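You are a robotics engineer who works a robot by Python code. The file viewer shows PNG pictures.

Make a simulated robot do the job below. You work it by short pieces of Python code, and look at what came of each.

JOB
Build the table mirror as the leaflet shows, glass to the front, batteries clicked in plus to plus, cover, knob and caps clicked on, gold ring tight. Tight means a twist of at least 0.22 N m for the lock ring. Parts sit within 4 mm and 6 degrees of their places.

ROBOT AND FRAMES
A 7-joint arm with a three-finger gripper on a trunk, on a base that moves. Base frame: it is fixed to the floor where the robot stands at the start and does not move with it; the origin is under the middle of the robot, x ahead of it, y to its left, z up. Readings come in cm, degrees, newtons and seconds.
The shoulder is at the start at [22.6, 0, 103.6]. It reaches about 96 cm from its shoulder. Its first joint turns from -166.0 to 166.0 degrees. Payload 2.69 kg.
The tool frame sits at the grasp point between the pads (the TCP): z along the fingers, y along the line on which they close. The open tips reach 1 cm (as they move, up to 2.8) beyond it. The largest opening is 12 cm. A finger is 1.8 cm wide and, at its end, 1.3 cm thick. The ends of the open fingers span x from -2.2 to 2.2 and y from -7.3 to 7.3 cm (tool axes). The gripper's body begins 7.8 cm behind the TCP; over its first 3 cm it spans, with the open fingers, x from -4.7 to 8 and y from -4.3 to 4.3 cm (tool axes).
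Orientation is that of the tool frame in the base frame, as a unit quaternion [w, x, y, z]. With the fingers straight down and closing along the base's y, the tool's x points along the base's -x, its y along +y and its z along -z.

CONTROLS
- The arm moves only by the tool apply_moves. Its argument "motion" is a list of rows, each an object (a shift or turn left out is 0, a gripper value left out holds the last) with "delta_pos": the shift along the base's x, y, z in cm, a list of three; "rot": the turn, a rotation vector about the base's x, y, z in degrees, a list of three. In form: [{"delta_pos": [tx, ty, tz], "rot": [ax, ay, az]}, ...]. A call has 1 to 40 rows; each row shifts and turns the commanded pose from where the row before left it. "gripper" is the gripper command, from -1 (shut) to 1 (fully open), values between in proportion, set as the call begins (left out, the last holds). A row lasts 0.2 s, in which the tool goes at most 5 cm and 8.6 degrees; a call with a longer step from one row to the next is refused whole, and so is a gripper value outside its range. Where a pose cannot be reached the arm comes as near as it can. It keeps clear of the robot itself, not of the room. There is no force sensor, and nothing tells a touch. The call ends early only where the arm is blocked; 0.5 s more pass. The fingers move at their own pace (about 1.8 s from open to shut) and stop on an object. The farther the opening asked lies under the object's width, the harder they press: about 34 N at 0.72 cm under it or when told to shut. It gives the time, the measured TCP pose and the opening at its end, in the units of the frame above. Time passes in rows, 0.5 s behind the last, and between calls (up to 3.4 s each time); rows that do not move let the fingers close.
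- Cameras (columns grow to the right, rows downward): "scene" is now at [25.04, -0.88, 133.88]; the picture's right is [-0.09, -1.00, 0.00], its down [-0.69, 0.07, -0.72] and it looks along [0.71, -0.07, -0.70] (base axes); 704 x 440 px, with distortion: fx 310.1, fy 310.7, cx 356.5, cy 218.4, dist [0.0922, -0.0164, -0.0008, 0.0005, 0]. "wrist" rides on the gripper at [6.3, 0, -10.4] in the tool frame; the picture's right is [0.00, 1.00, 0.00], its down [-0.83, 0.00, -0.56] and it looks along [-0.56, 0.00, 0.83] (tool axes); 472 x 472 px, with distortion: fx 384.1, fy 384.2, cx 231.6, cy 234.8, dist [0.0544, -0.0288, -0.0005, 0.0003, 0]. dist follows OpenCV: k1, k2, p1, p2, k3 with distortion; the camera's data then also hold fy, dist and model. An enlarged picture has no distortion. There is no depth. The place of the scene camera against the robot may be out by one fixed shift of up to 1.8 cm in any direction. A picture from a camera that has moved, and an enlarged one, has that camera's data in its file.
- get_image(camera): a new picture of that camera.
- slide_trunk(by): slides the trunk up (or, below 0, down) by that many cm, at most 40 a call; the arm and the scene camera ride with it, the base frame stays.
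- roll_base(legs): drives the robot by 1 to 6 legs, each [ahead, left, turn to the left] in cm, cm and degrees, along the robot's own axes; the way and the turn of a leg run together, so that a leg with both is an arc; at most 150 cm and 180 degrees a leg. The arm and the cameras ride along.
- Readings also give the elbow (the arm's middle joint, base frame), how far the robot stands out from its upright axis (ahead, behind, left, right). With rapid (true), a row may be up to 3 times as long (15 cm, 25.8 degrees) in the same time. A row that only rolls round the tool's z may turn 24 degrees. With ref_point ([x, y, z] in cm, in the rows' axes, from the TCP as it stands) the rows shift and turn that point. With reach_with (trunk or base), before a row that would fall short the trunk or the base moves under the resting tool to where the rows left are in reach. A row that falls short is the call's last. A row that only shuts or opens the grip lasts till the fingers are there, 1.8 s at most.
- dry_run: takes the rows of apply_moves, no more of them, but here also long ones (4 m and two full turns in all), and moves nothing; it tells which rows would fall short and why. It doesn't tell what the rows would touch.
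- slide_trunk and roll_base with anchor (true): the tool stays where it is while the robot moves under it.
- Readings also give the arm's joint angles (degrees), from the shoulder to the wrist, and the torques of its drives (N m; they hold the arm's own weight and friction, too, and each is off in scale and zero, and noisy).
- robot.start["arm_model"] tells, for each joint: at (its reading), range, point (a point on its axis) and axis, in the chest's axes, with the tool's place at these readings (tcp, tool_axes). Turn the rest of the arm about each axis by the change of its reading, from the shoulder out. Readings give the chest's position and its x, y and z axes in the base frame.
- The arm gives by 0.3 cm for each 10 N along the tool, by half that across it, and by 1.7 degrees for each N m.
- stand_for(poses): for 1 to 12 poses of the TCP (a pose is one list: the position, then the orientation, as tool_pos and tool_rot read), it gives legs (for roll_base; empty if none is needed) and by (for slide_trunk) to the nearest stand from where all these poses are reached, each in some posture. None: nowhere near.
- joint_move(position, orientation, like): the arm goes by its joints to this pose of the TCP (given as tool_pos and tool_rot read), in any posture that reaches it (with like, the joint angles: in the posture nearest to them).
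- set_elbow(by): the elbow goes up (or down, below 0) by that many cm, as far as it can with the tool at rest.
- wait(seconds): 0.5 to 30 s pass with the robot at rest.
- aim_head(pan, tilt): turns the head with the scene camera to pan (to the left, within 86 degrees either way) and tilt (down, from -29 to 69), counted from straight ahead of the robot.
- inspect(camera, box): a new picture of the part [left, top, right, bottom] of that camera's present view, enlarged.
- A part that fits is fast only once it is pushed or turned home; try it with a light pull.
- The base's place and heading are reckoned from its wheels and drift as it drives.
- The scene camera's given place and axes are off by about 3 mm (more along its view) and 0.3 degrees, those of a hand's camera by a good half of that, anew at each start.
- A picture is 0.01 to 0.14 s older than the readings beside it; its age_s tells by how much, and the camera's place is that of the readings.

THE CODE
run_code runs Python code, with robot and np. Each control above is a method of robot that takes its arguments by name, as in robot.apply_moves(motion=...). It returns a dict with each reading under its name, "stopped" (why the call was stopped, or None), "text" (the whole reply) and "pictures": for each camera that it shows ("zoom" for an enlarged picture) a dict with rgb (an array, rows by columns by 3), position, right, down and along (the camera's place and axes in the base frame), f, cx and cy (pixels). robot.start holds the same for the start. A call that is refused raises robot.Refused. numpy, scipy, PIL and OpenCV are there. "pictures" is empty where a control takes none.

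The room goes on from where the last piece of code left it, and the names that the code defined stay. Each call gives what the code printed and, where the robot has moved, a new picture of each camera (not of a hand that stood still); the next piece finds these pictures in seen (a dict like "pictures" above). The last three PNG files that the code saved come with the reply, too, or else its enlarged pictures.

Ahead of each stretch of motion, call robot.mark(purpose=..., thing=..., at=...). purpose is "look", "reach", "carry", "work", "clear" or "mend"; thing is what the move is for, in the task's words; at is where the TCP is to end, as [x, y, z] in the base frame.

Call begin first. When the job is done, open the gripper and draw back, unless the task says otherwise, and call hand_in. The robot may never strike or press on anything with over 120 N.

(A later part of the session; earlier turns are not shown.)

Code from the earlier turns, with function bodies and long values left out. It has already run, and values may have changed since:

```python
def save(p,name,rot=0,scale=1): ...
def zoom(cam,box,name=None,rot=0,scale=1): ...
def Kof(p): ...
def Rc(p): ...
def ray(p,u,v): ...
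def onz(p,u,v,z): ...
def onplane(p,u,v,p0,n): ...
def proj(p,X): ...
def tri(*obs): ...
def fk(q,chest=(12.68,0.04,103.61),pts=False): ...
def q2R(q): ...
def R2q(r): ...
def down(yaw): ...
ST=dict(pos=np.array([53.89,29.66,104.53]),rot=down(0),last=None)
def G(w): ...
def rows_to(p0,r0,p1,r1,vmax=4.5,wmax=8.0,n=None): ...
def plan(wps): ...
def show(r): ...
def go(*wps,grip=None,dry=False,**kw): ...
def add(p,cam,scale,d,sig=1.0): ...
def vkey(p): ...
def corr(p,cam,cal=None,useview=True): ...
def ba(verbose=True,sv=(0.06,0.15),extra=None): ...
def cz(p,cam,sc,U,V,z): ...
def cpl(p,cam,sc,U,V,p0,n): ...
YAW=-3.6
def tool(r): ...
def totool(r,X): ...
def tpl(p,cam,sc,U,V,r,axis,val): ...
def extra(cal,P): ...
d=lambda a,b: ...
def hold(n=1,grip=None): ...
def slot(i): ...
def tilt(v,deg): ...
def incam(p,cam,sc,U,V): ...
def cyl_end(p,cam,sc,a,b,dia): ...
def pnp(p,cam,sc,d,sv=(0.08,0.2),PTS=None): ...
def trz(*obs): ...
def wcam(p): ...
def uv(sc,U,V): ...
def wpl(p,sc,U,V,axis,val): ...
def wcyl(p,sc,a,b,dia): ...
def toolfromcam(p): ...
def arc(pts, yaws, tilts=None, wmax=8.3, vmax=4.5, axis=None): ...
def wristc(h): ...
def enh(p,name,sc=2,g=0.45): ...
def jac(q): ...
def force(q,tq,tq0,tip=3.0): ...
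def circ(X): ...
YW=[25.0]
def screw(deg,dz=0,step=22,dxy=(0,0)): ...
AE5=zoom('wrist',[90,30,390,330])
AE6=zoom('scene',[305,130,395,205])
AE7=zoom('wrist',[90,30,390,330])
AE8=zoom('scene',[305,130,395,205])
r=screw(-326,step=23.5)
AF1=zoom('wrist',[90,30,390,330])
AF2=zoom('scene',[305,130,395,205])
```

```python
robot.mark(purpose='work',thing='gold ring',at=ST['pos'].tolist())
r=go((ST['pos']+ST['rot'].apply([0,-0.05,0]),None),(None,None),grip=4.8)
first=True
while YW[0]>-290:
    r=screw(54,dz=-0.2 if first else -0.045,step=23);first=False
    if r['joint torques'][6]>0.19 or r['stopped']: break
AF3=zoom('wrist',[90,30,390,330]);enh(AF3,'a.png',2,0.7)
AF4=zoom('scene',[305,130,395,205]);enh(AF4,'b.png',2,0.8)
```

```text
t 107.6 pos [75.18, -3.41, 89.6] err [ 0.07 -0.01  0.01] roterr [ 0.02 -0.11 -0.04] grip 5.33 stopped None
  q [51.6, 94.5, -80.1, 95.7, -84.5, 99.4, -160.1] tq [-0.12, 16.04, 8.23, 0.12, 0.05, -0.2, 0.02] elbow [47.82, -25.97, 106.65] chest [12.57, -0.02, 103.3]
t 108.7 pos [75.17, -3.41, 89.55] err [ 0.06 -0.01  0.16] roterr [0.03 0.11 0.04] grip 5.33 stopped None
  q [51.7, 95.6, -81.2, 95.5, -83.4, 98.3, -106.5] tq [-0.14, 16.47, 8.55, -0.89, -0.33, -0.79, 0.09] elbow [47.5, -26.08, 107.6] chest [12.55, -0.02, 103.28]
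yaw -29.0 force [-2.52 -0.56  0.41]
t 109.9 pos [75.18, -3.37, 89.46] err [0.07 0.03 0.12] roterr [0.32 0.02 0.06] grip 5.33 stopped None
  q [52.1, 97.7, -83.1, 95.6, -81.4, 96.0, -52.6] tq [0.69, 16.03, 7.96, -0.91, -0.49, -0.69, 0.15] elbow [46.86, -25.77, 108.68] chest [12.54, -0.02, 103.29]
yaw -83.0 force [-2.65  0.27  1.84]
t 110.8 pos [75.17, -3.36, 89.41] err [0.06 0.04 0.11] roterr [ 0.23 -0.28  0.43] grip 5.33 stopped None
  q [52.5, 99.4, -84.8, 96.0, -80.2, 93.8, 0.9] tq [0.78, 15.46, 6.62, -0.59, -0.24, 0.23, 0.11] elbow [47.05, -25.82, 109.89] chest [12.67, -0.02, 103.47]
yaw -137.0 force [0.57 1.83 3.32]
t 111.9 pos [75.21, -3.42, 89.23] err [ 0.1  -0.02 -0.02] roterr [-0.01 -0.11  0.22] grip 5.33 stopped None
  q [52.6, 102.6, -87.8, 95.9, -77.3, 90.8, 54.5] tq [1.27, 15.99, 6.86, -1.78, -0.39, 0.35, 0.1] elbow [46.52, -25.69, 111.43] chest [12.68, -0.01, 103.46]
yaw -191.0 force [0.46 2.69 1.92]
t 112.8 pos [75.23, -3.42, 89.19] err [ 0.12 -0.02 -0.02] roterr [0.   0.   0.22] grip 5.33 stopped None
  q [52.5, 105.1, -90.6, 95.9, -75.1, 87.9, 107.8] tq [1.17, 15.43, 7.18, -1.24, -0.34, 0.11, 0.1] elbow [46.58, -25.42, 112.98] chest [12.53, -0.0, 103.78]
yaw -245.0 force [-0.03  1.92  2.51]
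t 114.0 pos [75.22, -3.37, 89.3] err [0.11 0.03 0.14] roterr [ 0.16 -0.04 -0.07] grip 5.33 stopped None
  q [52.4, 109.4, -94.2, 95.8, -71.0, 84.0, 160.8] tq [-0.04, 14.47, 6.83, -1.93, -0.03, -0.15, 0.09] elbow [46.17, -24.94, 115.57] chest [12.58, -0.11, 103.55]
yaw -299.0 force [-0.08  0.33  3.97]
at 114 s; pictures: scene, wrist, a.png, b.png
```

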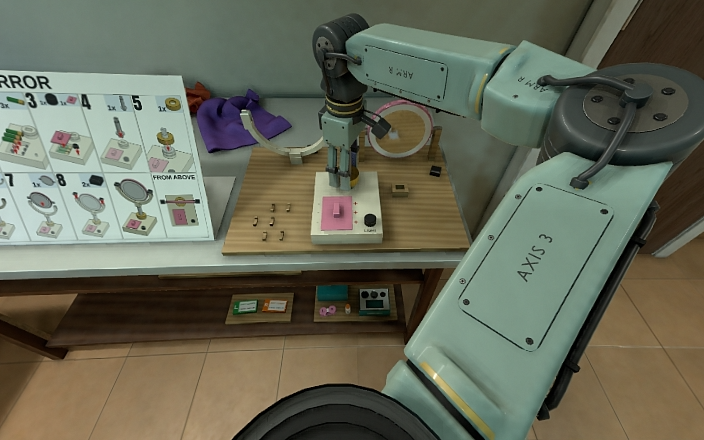

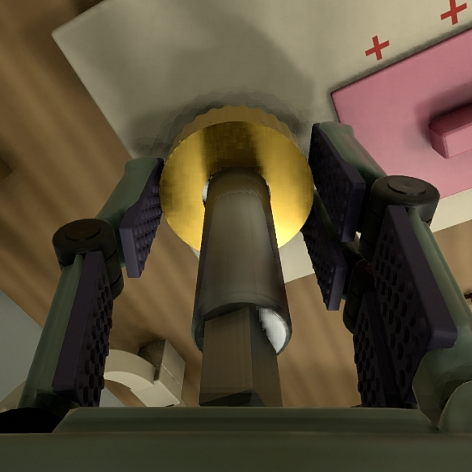

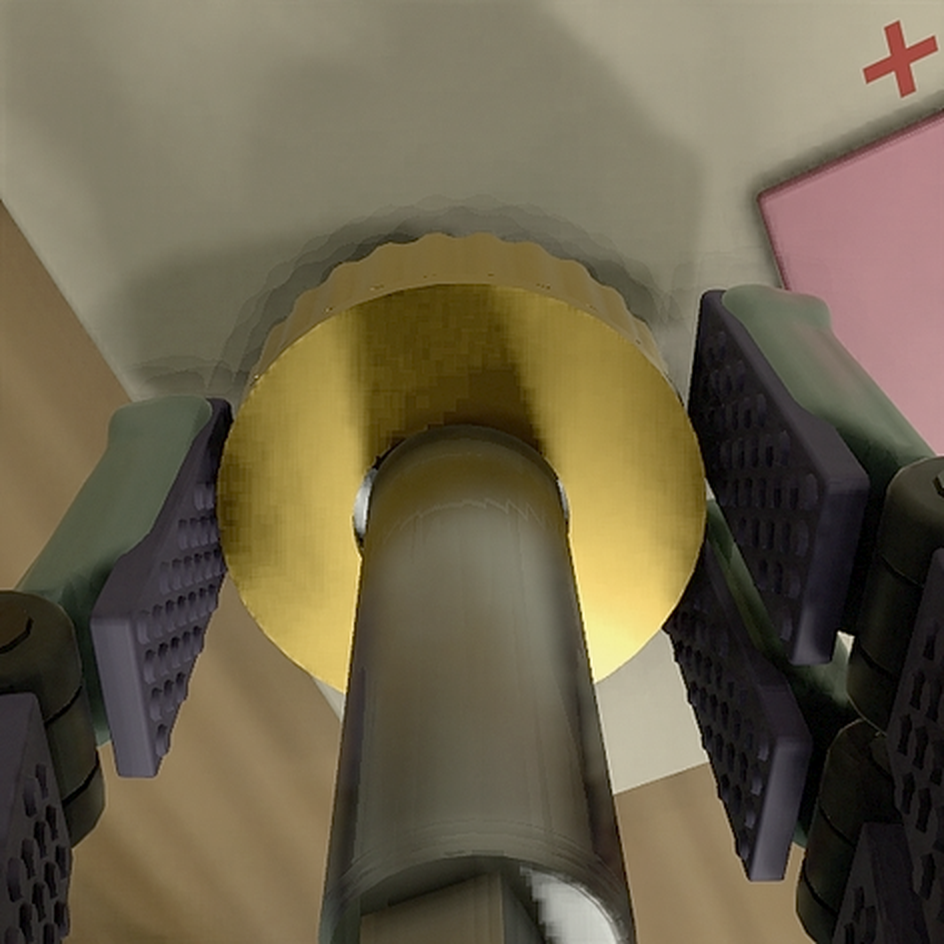

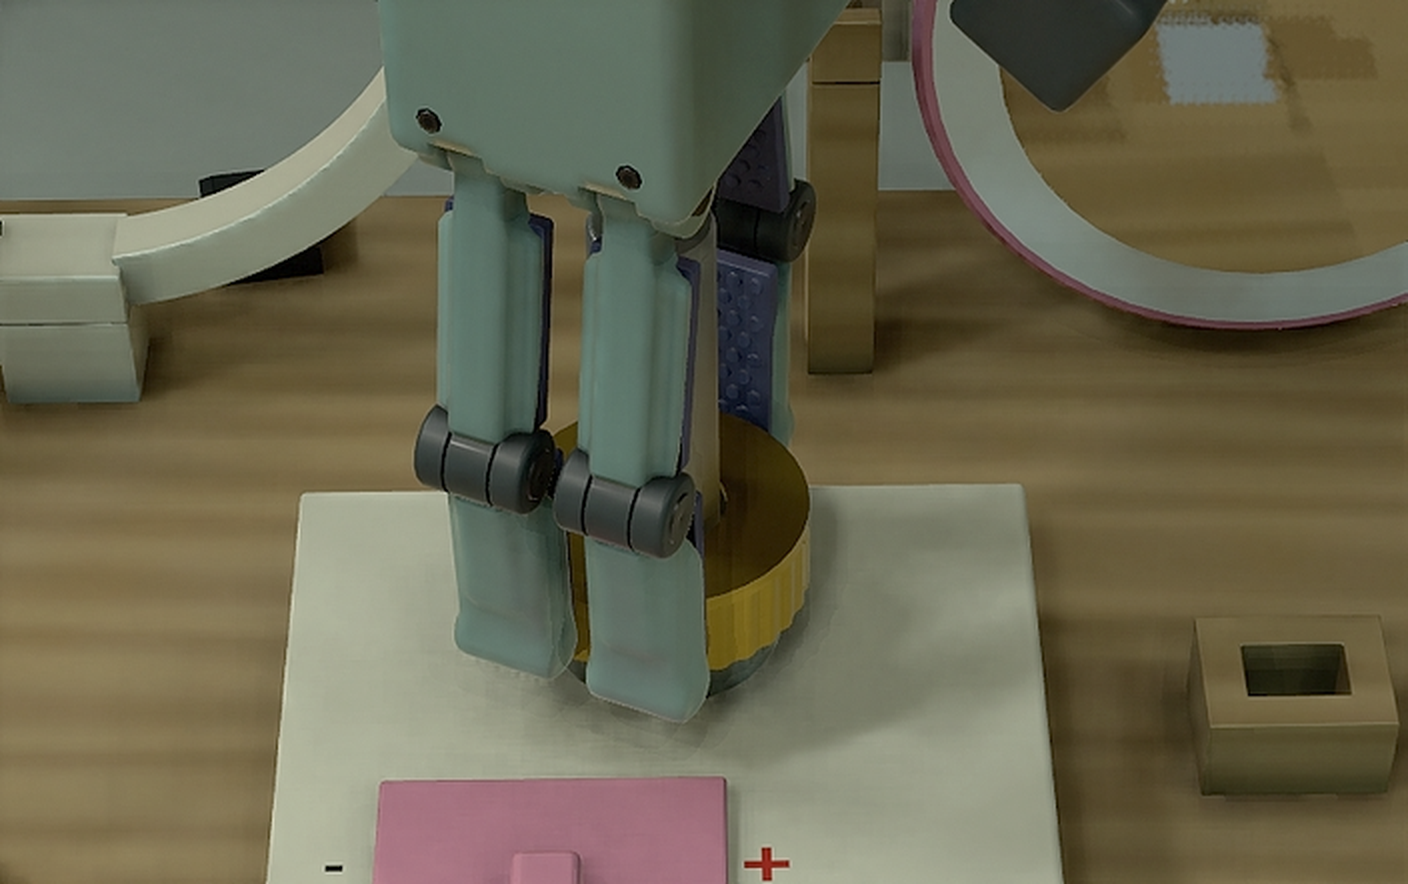

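```python
robot.mark(purpose='work',thing='gold ring, new grip',at=(ST['pos']+[0,0,0.25]).tolist())
r=go((ST['pos']+[0,0,0.15],None),(ST['pos']+[0,0,0.25],None),grip=6.6)
r=screw(-324,step=23.5)
AF5=zoom('scene',[305,130,395,205]);enh(AF5,'c.png',2,0.8)
robot.mark(purpose='work',thing='gold ring',at=ST['pos'].tolist())
r=hold(1,grip=4.8)
first=True
while YW[0]>-290:
    r=screw(46,dz=-0.25 if first else -0.04,step=19.5);first=False
    if r['joint torques'][6]>0.2 or r['stopped']: break
AF6=zoom('wrist',[90,30,390,330]);enh(AF6,'a.png',2,0.7)
AF7=zoom('scene',[305,130,395,205]);enh(AF7,'b.png',2,0.8)
```

```text
t 114.8 pos [75.21, -3.37, 89.22] err [ 0.1   0.03 -0.19] roterr [ 0.   -0.   -0.23] grip 6.57 stopped None
  q [52.5, 109.5, -94.2, 95.8, -70.9, 84.0, 160.8] tq [-0.56, 15.66, 8.12, -2.67, 0.0, -0.08, 0.0] elbow [46.07, -24.9, 115.33] chest [12.59, -0.11, 103.56]
t 118.3 pos [75.24, -3.42, 89.41] err [ 0.13 -0.02 -0.  ] roterr [0.09 0.14 0.07] grip 6.57 stopped None
  q [51.5, 94.2, -80.2, 95.4, -84.6, 99.3, -160.4] tq [-0.41, 16.23, 8.47, -0.08, 0.12, -0.06, -0.04] elbow [47.69, -26.04, 106.96] chest [12.57, -0.01, 103.45]
yaw 25.0 force [ 0.77 -0.07 -0.2 ]
t 119.3 pos [75.24, -3.39, 89.41] err [ 0.13  0.01 -0.  ] roterr [0.09 0.14 0.07] grip 5.36 stopped None
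  q [51.5, 94.2, -80.2, 95.4, -84.6, 99.3, -160.4] tq [0.14, 16.39, 8.5, -0.44, 0.05, 0.01, 0.02] elbow [47.69, -26.04, 106.96] chest [12.57, -0.01, 103.45]
t 120.3 pos [75.21, -3.44, 89.36] err [ 0.1  -0.04  0.2 ] roterr [0.25 0.07 0.02] grip 5.32 stopped None
  q [51.7, 94.5, -81.1, 95.7, -84.5, 98.4, -114.4] tq [-0.95, 15.17, 7.03, -0.59, 0.01, -0.39, 0.12] elbow [47.35, -26.19, 107.2] chest [12.54, 0.13, 103.83]
yaw -21.0 force [-0.49 -0.66  3.54]
t 121.5 pos [75.22, -3.32, 89.24] err [0.11 0.08 0.12] roterr [ 0.25 -0.03  0.16] grip 5.32 stopped None
  q [52.0, 96.0, -82.6, 95.8, -83.0, 96.7, -68.7] tq [0.68, 15.36, 7.21, -0.7, -0.52, -0.44, 0.27] elbow [47.3, -25.83, 108.0] chest [12.53, 0.14, 103.83]
yaw -67.0 force [-2.03  0.89  3.56]
at 122 s; pictures: scene, wrist, c.png, a.png, b.png
```

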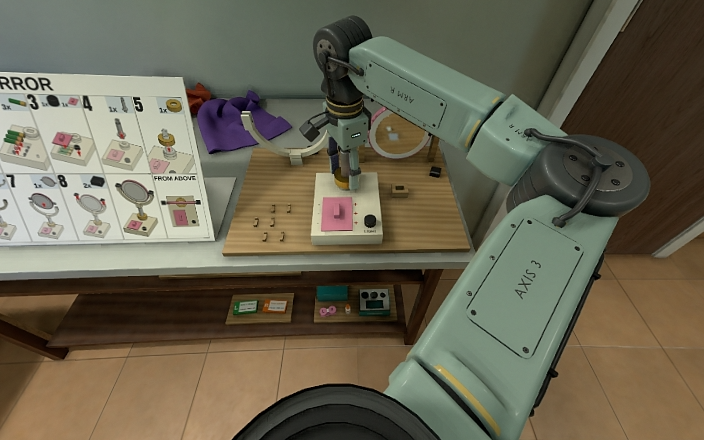

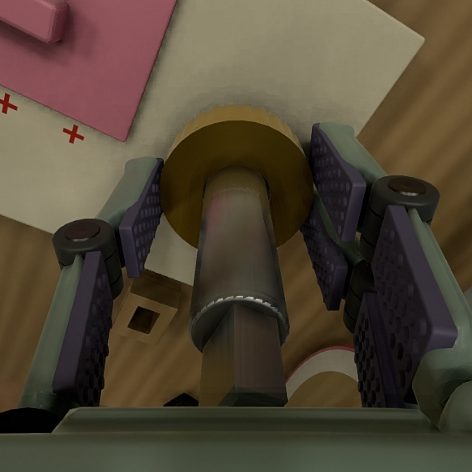

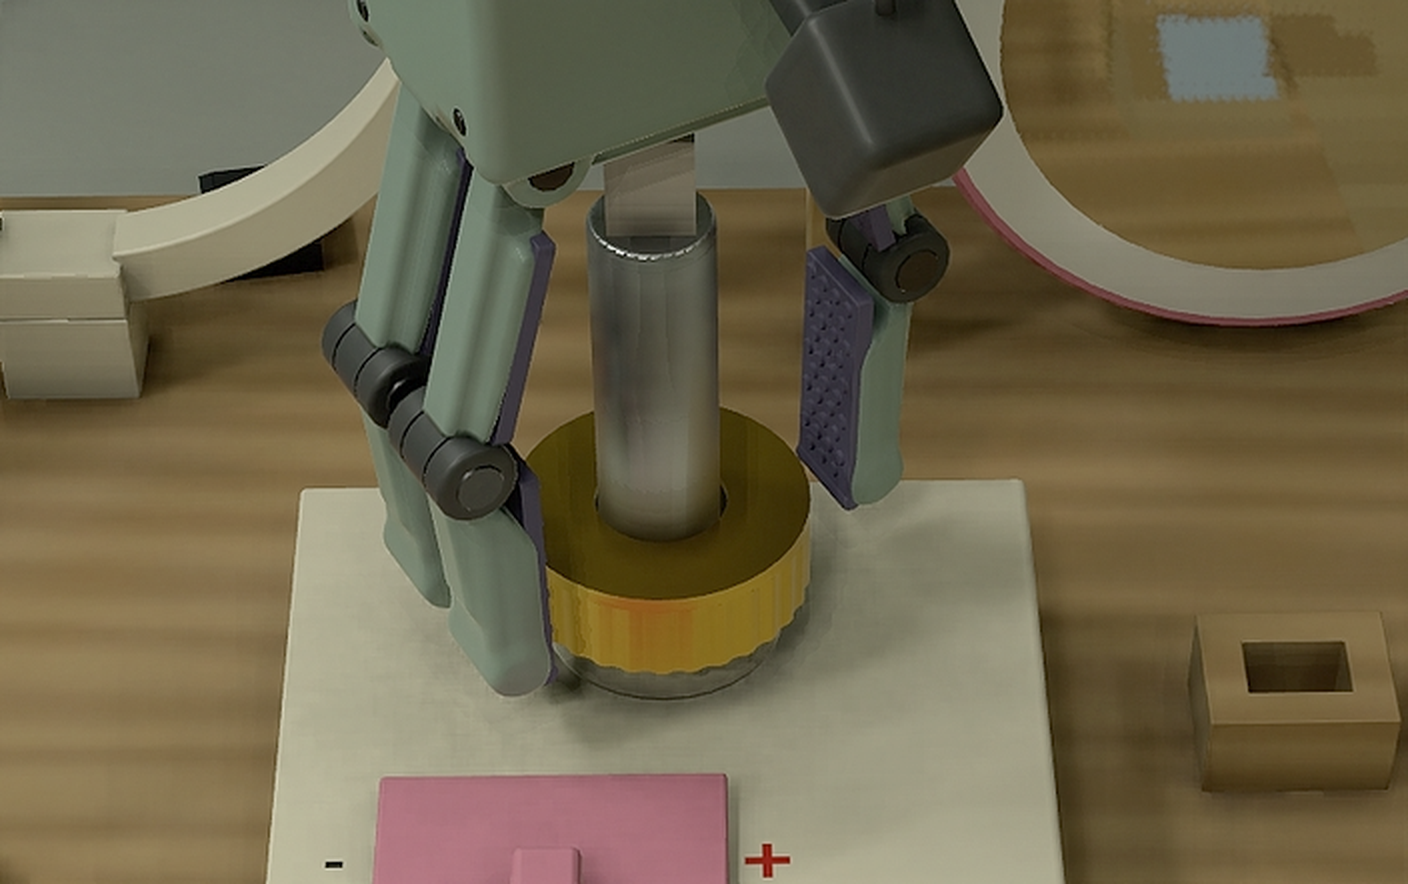

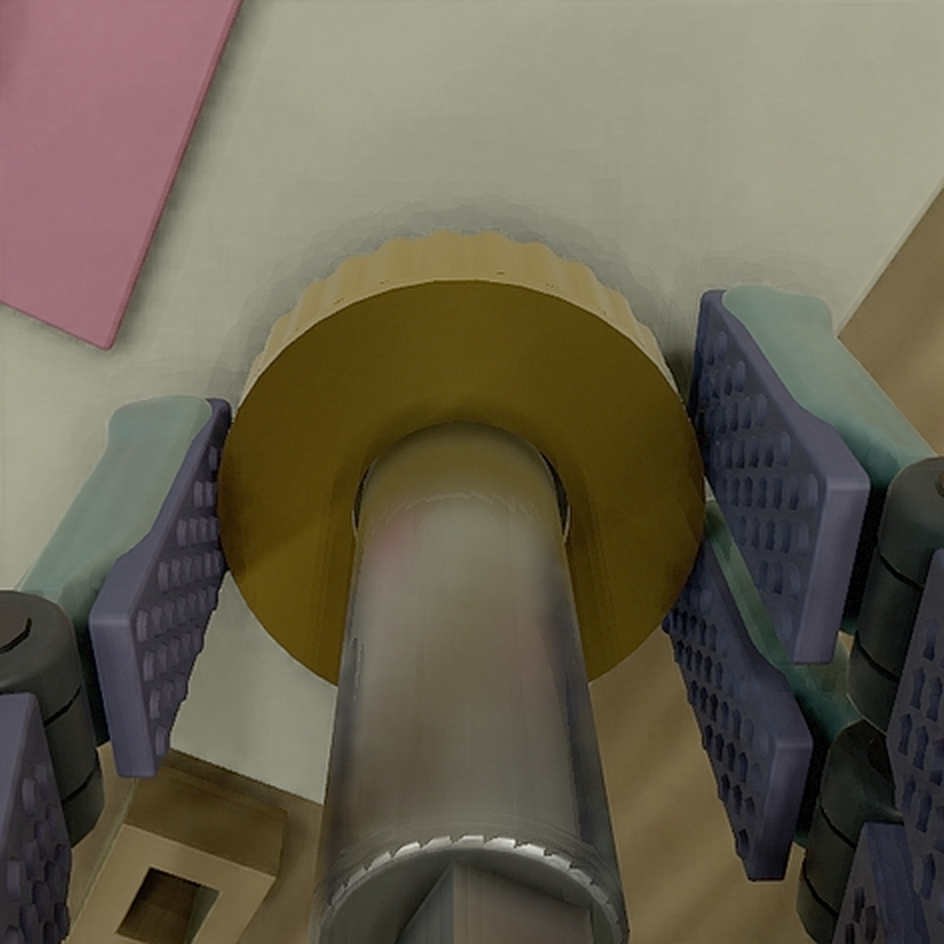

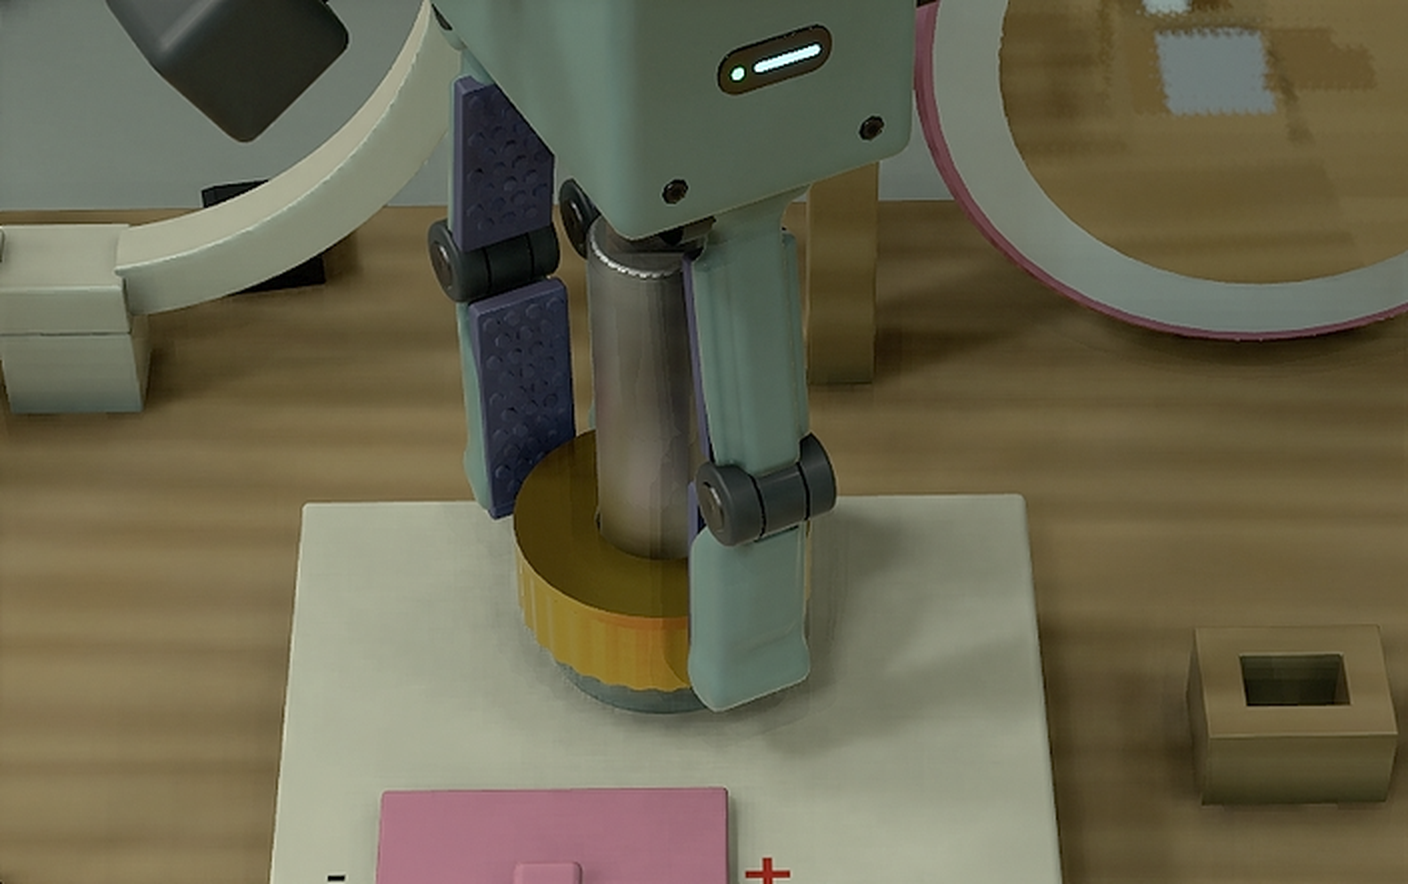

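```python
rr=robot.get_image(camera='wrist');print([k for k in rr if k!='pictures'],rr.get('joint torques'))
r=screw(8,dz=-0.15)
r=screw(8)
AG1=zoom('wrist',[90,30,390,330]);enh(AG1,'a.png',2,0.7)
AG2=zoom('scene',[305,130,395,205]);enh(AG2,'b.png',2,0.8)
```

```text
['stopped', 'text', 'taken'] None
t 122.1 pos [75.27, -3.41, 89.11] err [ 0.16 -0.01  0.14] roterr [0.23 0.11 0.37] grip 5.32 stopped None
  q [52.0, 96.2, -82.4, 95.7, -82.8, 96.9, -60.9] tq [0.46, 15.13, 7.16, -0.96, -0.42, -0.4, 0.33] elbow [47.52, -26.07, 107.98] chest [12.46, -0.08, 103.5]
yaw -75.0 force [-1.68  0.7   3.76]
t 122.6 pos [75.13, -3.23, 89.12] err [0.02 0.17 0.15] roterr [0.  0.  0.7] grip 5.32 stopped None
  q [51.9, 96.5, -82.9, 95.8, -82.7, 96.5, -53.0] tq [1.8, 16.45, 7.76, -2.17, -0.66, -0.02, 0.44] elbow [47.42, -26.07, 108.08] chest [12.45, -0.07, 103.52]
yaw -83.0 force [-1.35  2.62  0.91]
at 123 s; pictures: scene, wrist, a.png, b.png
```

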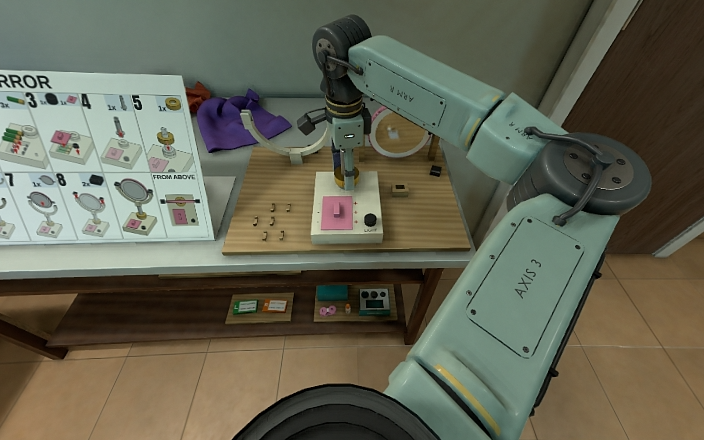

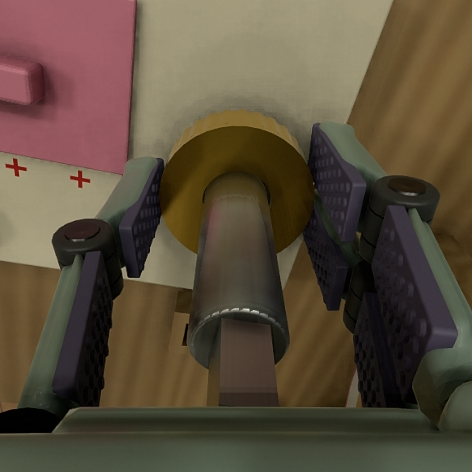

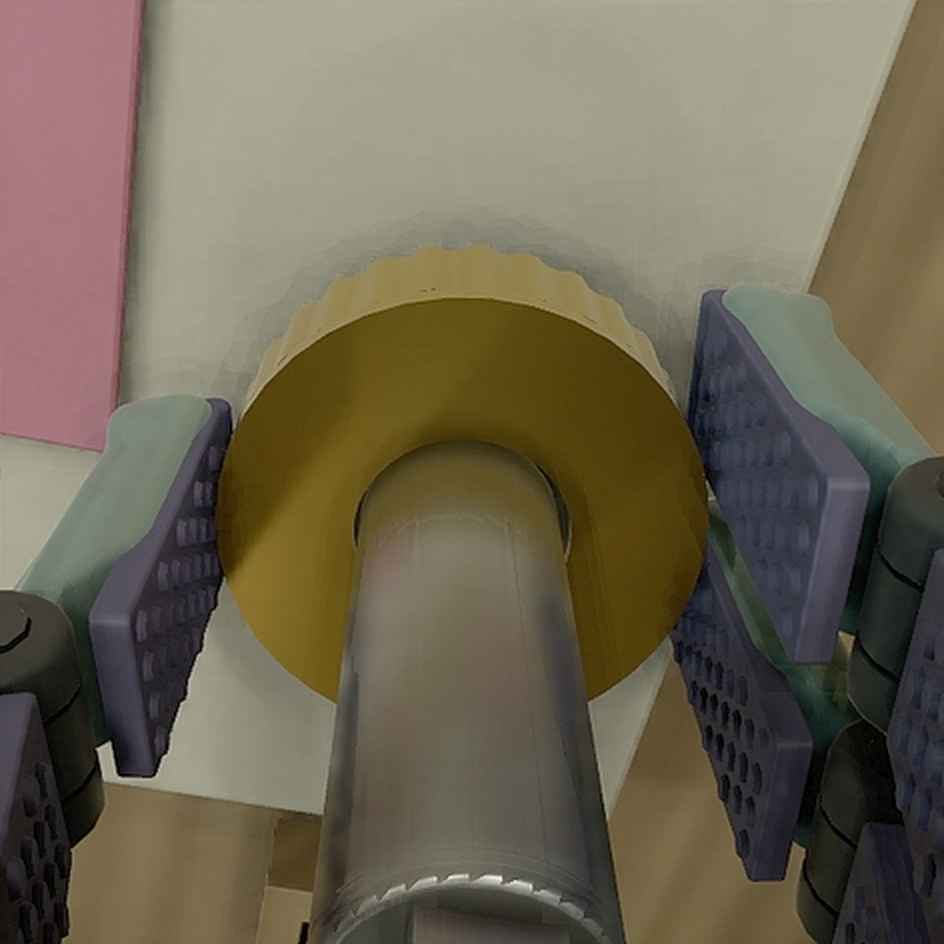

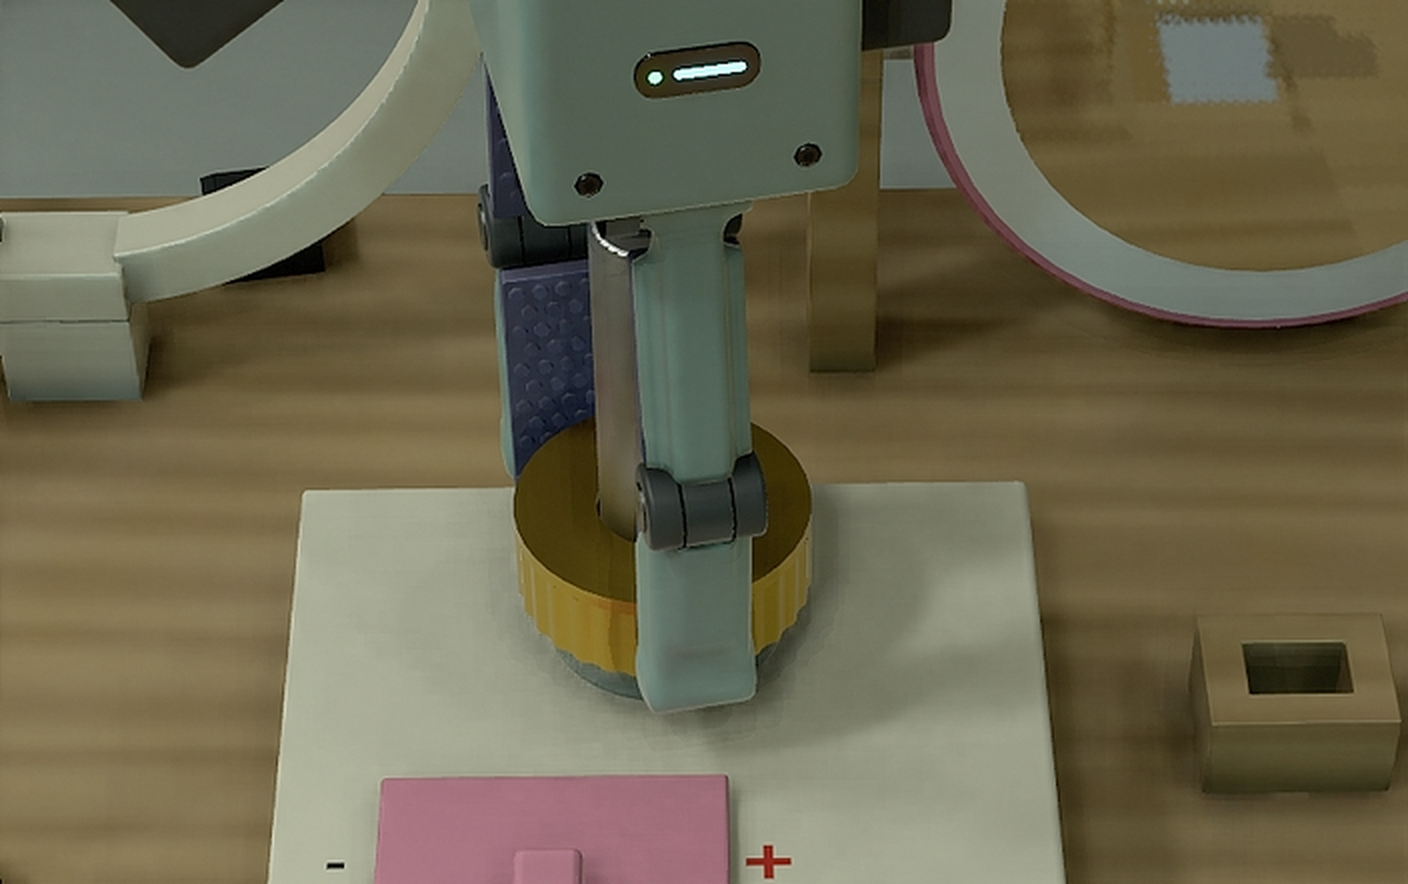

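```python
print(ST)
s=robot.get_image(camera='scene')
print({k:v for k,v in s.items() if k not in('pictures','text')})
from PIL import Image
Image.fromarray(s['pictures']['scene']['rgb']).resize((1408,880),Image.LANCZOS).save('s.png')
```

```text
{'pos': array([75.11, -3.4 , 88.97]), 'rot': Rotation.from_matrix(array([[-0.12,  0.99,  0.  ],
                            [ 0.99,  0.12,  0.  ],
                            [ 0.  ,  0.  , -1.  ]])), 'last': {'stopped': None, 'text': "clock: 122.6\ntool_pos: [75.13, -3.23, 89.12]\ntool_rot: [0.0, 0.658, 0.753, 0.0]\ngrip_width: 5.32\njoint angles: [51.9, 96.5, -82.9, 95.8, -82.7, 96.5, -53.0]\njoint torques: [1.8, 16.45, 7.76, -2.17, -0.66, -0.02, 0.44]\nelbow: [47.42, -26.07, 108.08]\njoints allow a turn about the tool's z of: [230.0, -120.0]\ntrunk travel left (down, up): [-61.3, 0.0]\nrobot x, y, heading: [-0.19, -0.27, -0.0]\nstands out: [80.3, 30.6, 30.6, 32.7]\nchest position: [12.45, -0.07, 103.52]\nchest axes: [[1.0, 0.0001, 0.0004], [-0.0001, 1.0, -0.0002], [-0.0004, 0.0002, 1.0]]\nhead pan, tilt: [-5.0, 50.1]", 'clock': 122.6, 'tool_pos': [75.13, -3.23, 89.12], 'tool_rot': [0.0, 0.658, 0.753, 0.0], 'grip_width': 5.32, 'joint angles': [51.9, 96.5, -82.9, 95.8, -82.7, 96.5, -53.0], 'joint torques': [1.8, 16.45, 7.76, -2.17, -0.66, -0.02, 0.44], 'elbow': [47.42, -26.07, 108.08], "joints allow a turn about the tool's z of": [230.0, -120.0], 'trunk travel left (down, up)': [-61.3, 0.0], 'robot x, y, heading': [-0.19, -0.27, -0.0], 'stands out': [80.3, 30.6, 30.6, 32.7], 'chest position': [12.45, -0.07, 103.52], 'chest axes': [[1.0, 0.0001, 0.0004], [-0.0001, 1.0, -0.0002], [-0.0004, 0.0002, 1.0]], 'head pan, tilt': [-5.0, 50.1], 'pictures': {}}}
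{'stopped': None, 'taken': ''}
at 123 s; pictures: s.png
```

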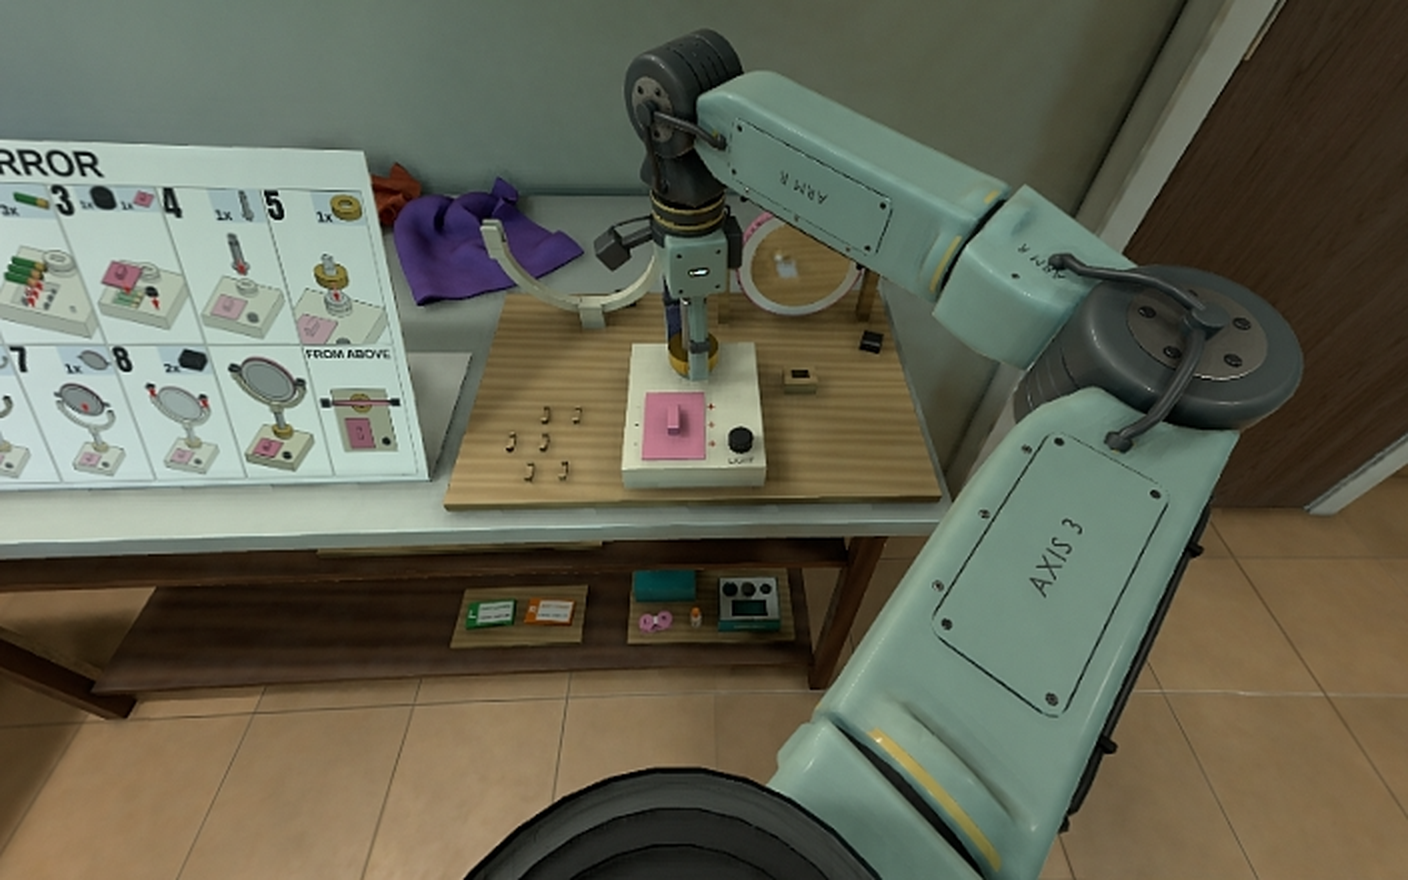

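```python
Y1=zoom('scene',[235,95,345,180],'a.png',0,2)
Y2=zoom('scene',[0,170,120,245],'b.png',0,2)
Y3=zoom('scene',[100,170,215,245],'c.png',0,2)
```

```text
at 123 s; pictures: a.png, b.png, c.png
```

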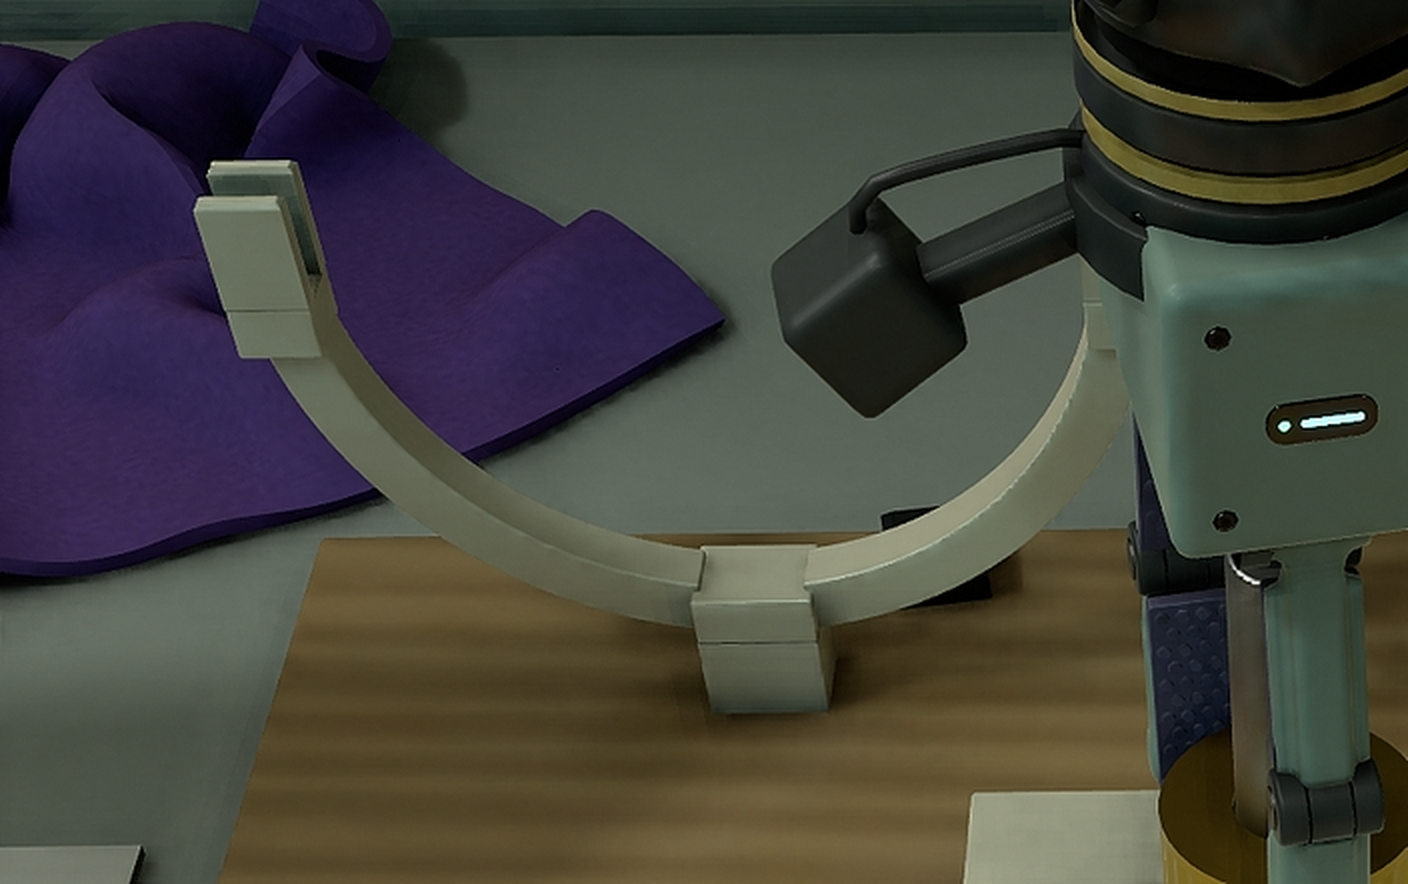

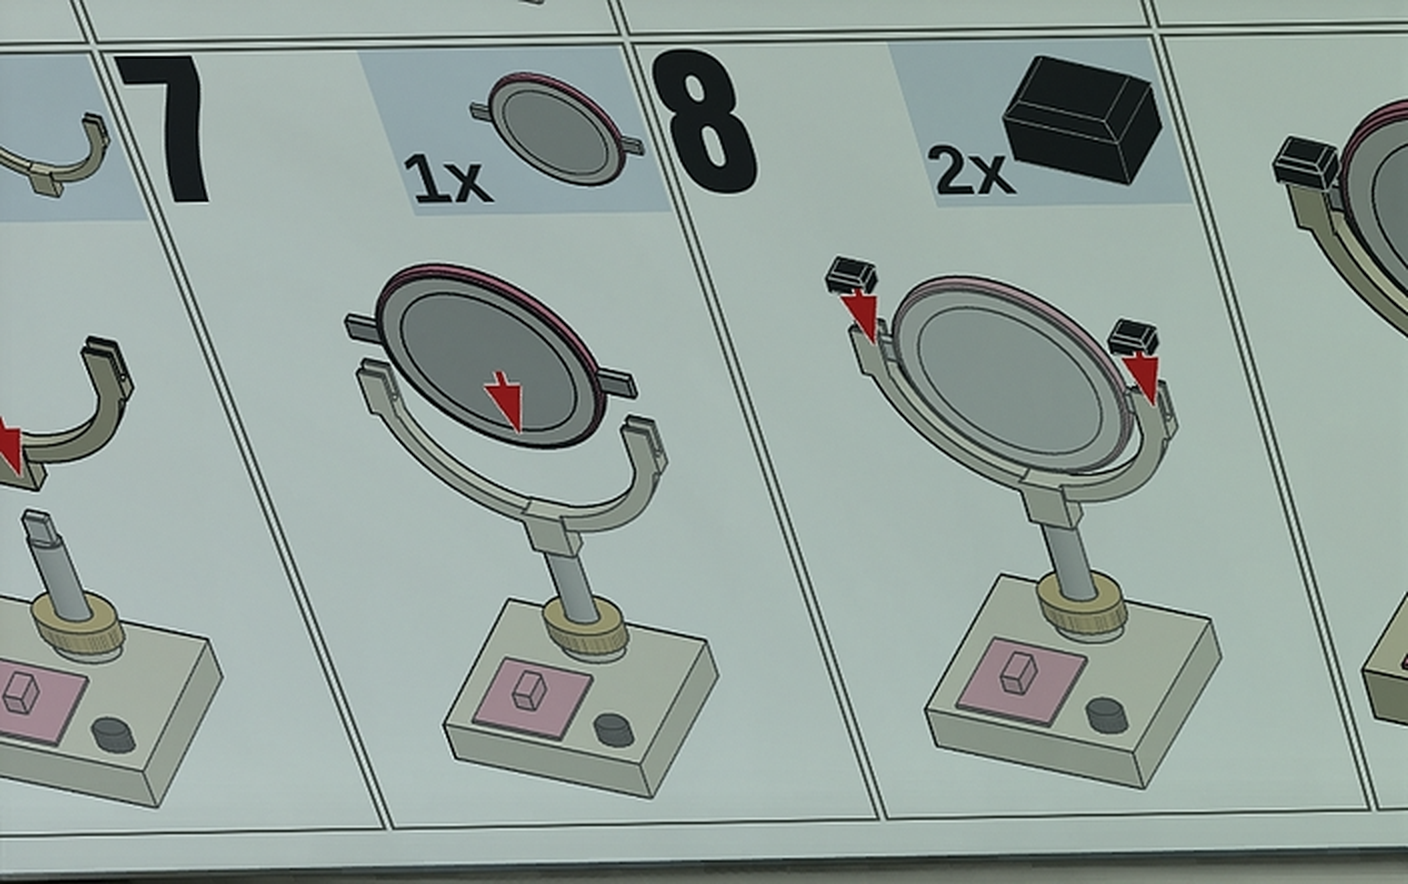

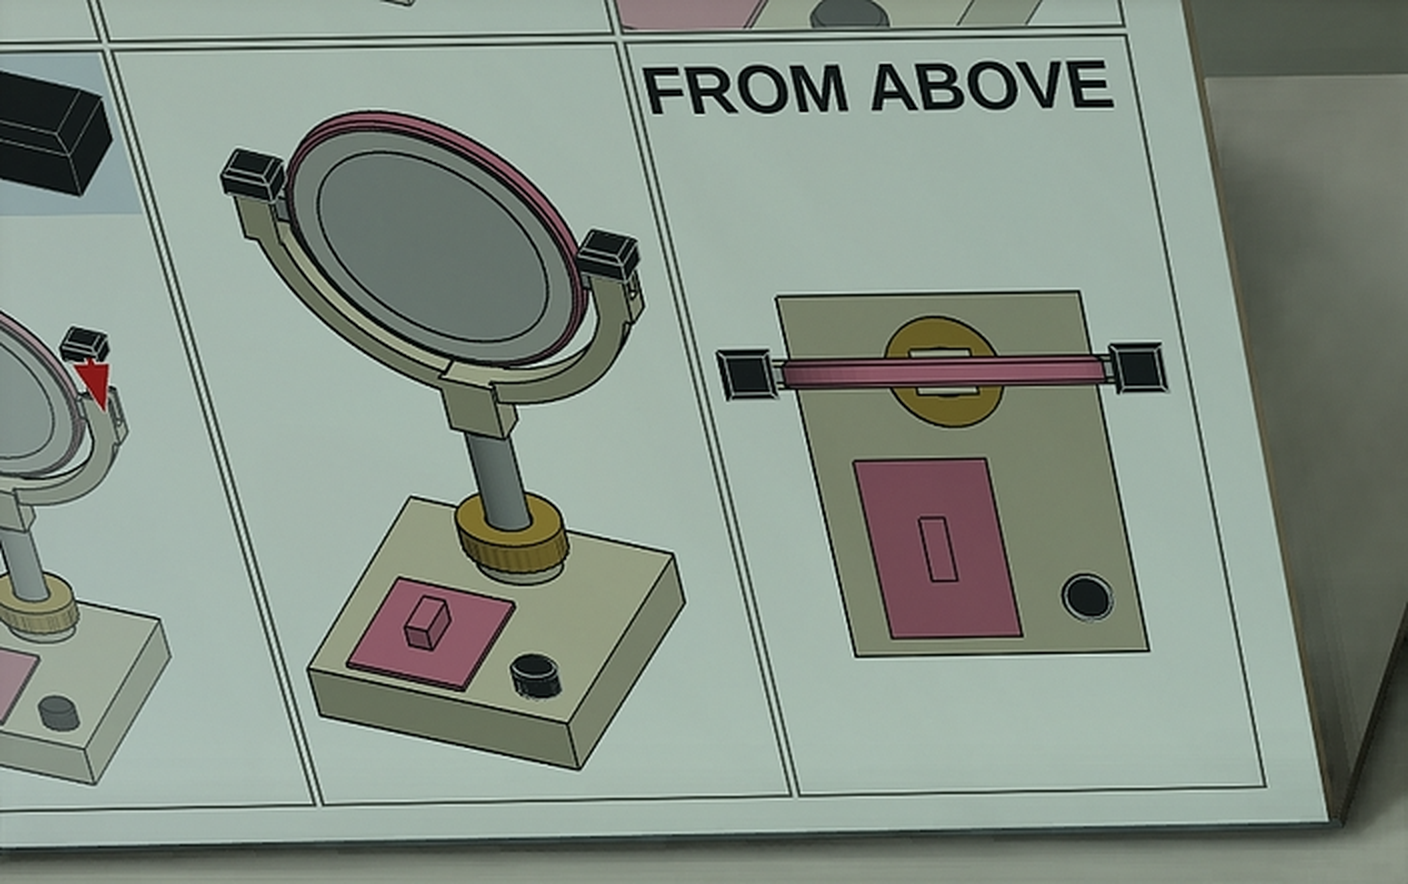

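```python
robot.mark(purpose='clear',thing='gold ring',at=[75.09,-3.44,101.0])
r=hold(2,grip=6.6)
r=go(([75.09,-3.44,101.0],down(YAW-90),dict(vmax=3.2)))
T_free_post=np.array(r['joint torques']);Q_post=r['joint angles']
Wt=zoom('wrist',[156,156,316,316],'a.png',0,2)
St=zoom('scene',[315,115,385,195],'b.png',0,2)
print(Wt['rgb'].shape,St['rgb'].shape)
```

```text
t 123.6 pos [75.12, -3.36, 88.9] err [ 0.01  0.04 -0.07] roterr [-0.09  0.08  0.06] grip 6.58 stopped None
  q [52.1, 96.4, -82.9, 95.9, -82.7, 96.4, -52.5] tq [-0.4, 16.52, 8.52, -0.49, 0.0, -0.14, 0.06] elbow [47.34, -25.96, 108.01] chest [12.48, -0.08, 103.52]
t 124.9 pos [75.12, -3.44, 100.96] err [ 0.03  0.   -0.04] roterr [ 0.16 -0.17  0.04] grip 6.58 stopped None
  q [50.7, 108.3, -77.5, 88.1, -71.7, 102.4, -45.0] tq [-0.42, 15.83, 7.56, -1.87, -0.09, -0.24, 0.06] elbow [46.69, -24.23, 115.71] chest [12.48, -0.08, 103.55]
(472, 472, 3) (442, 704, 3)
at 125 s; pictures: scene, wrist, a.png, b.png
```

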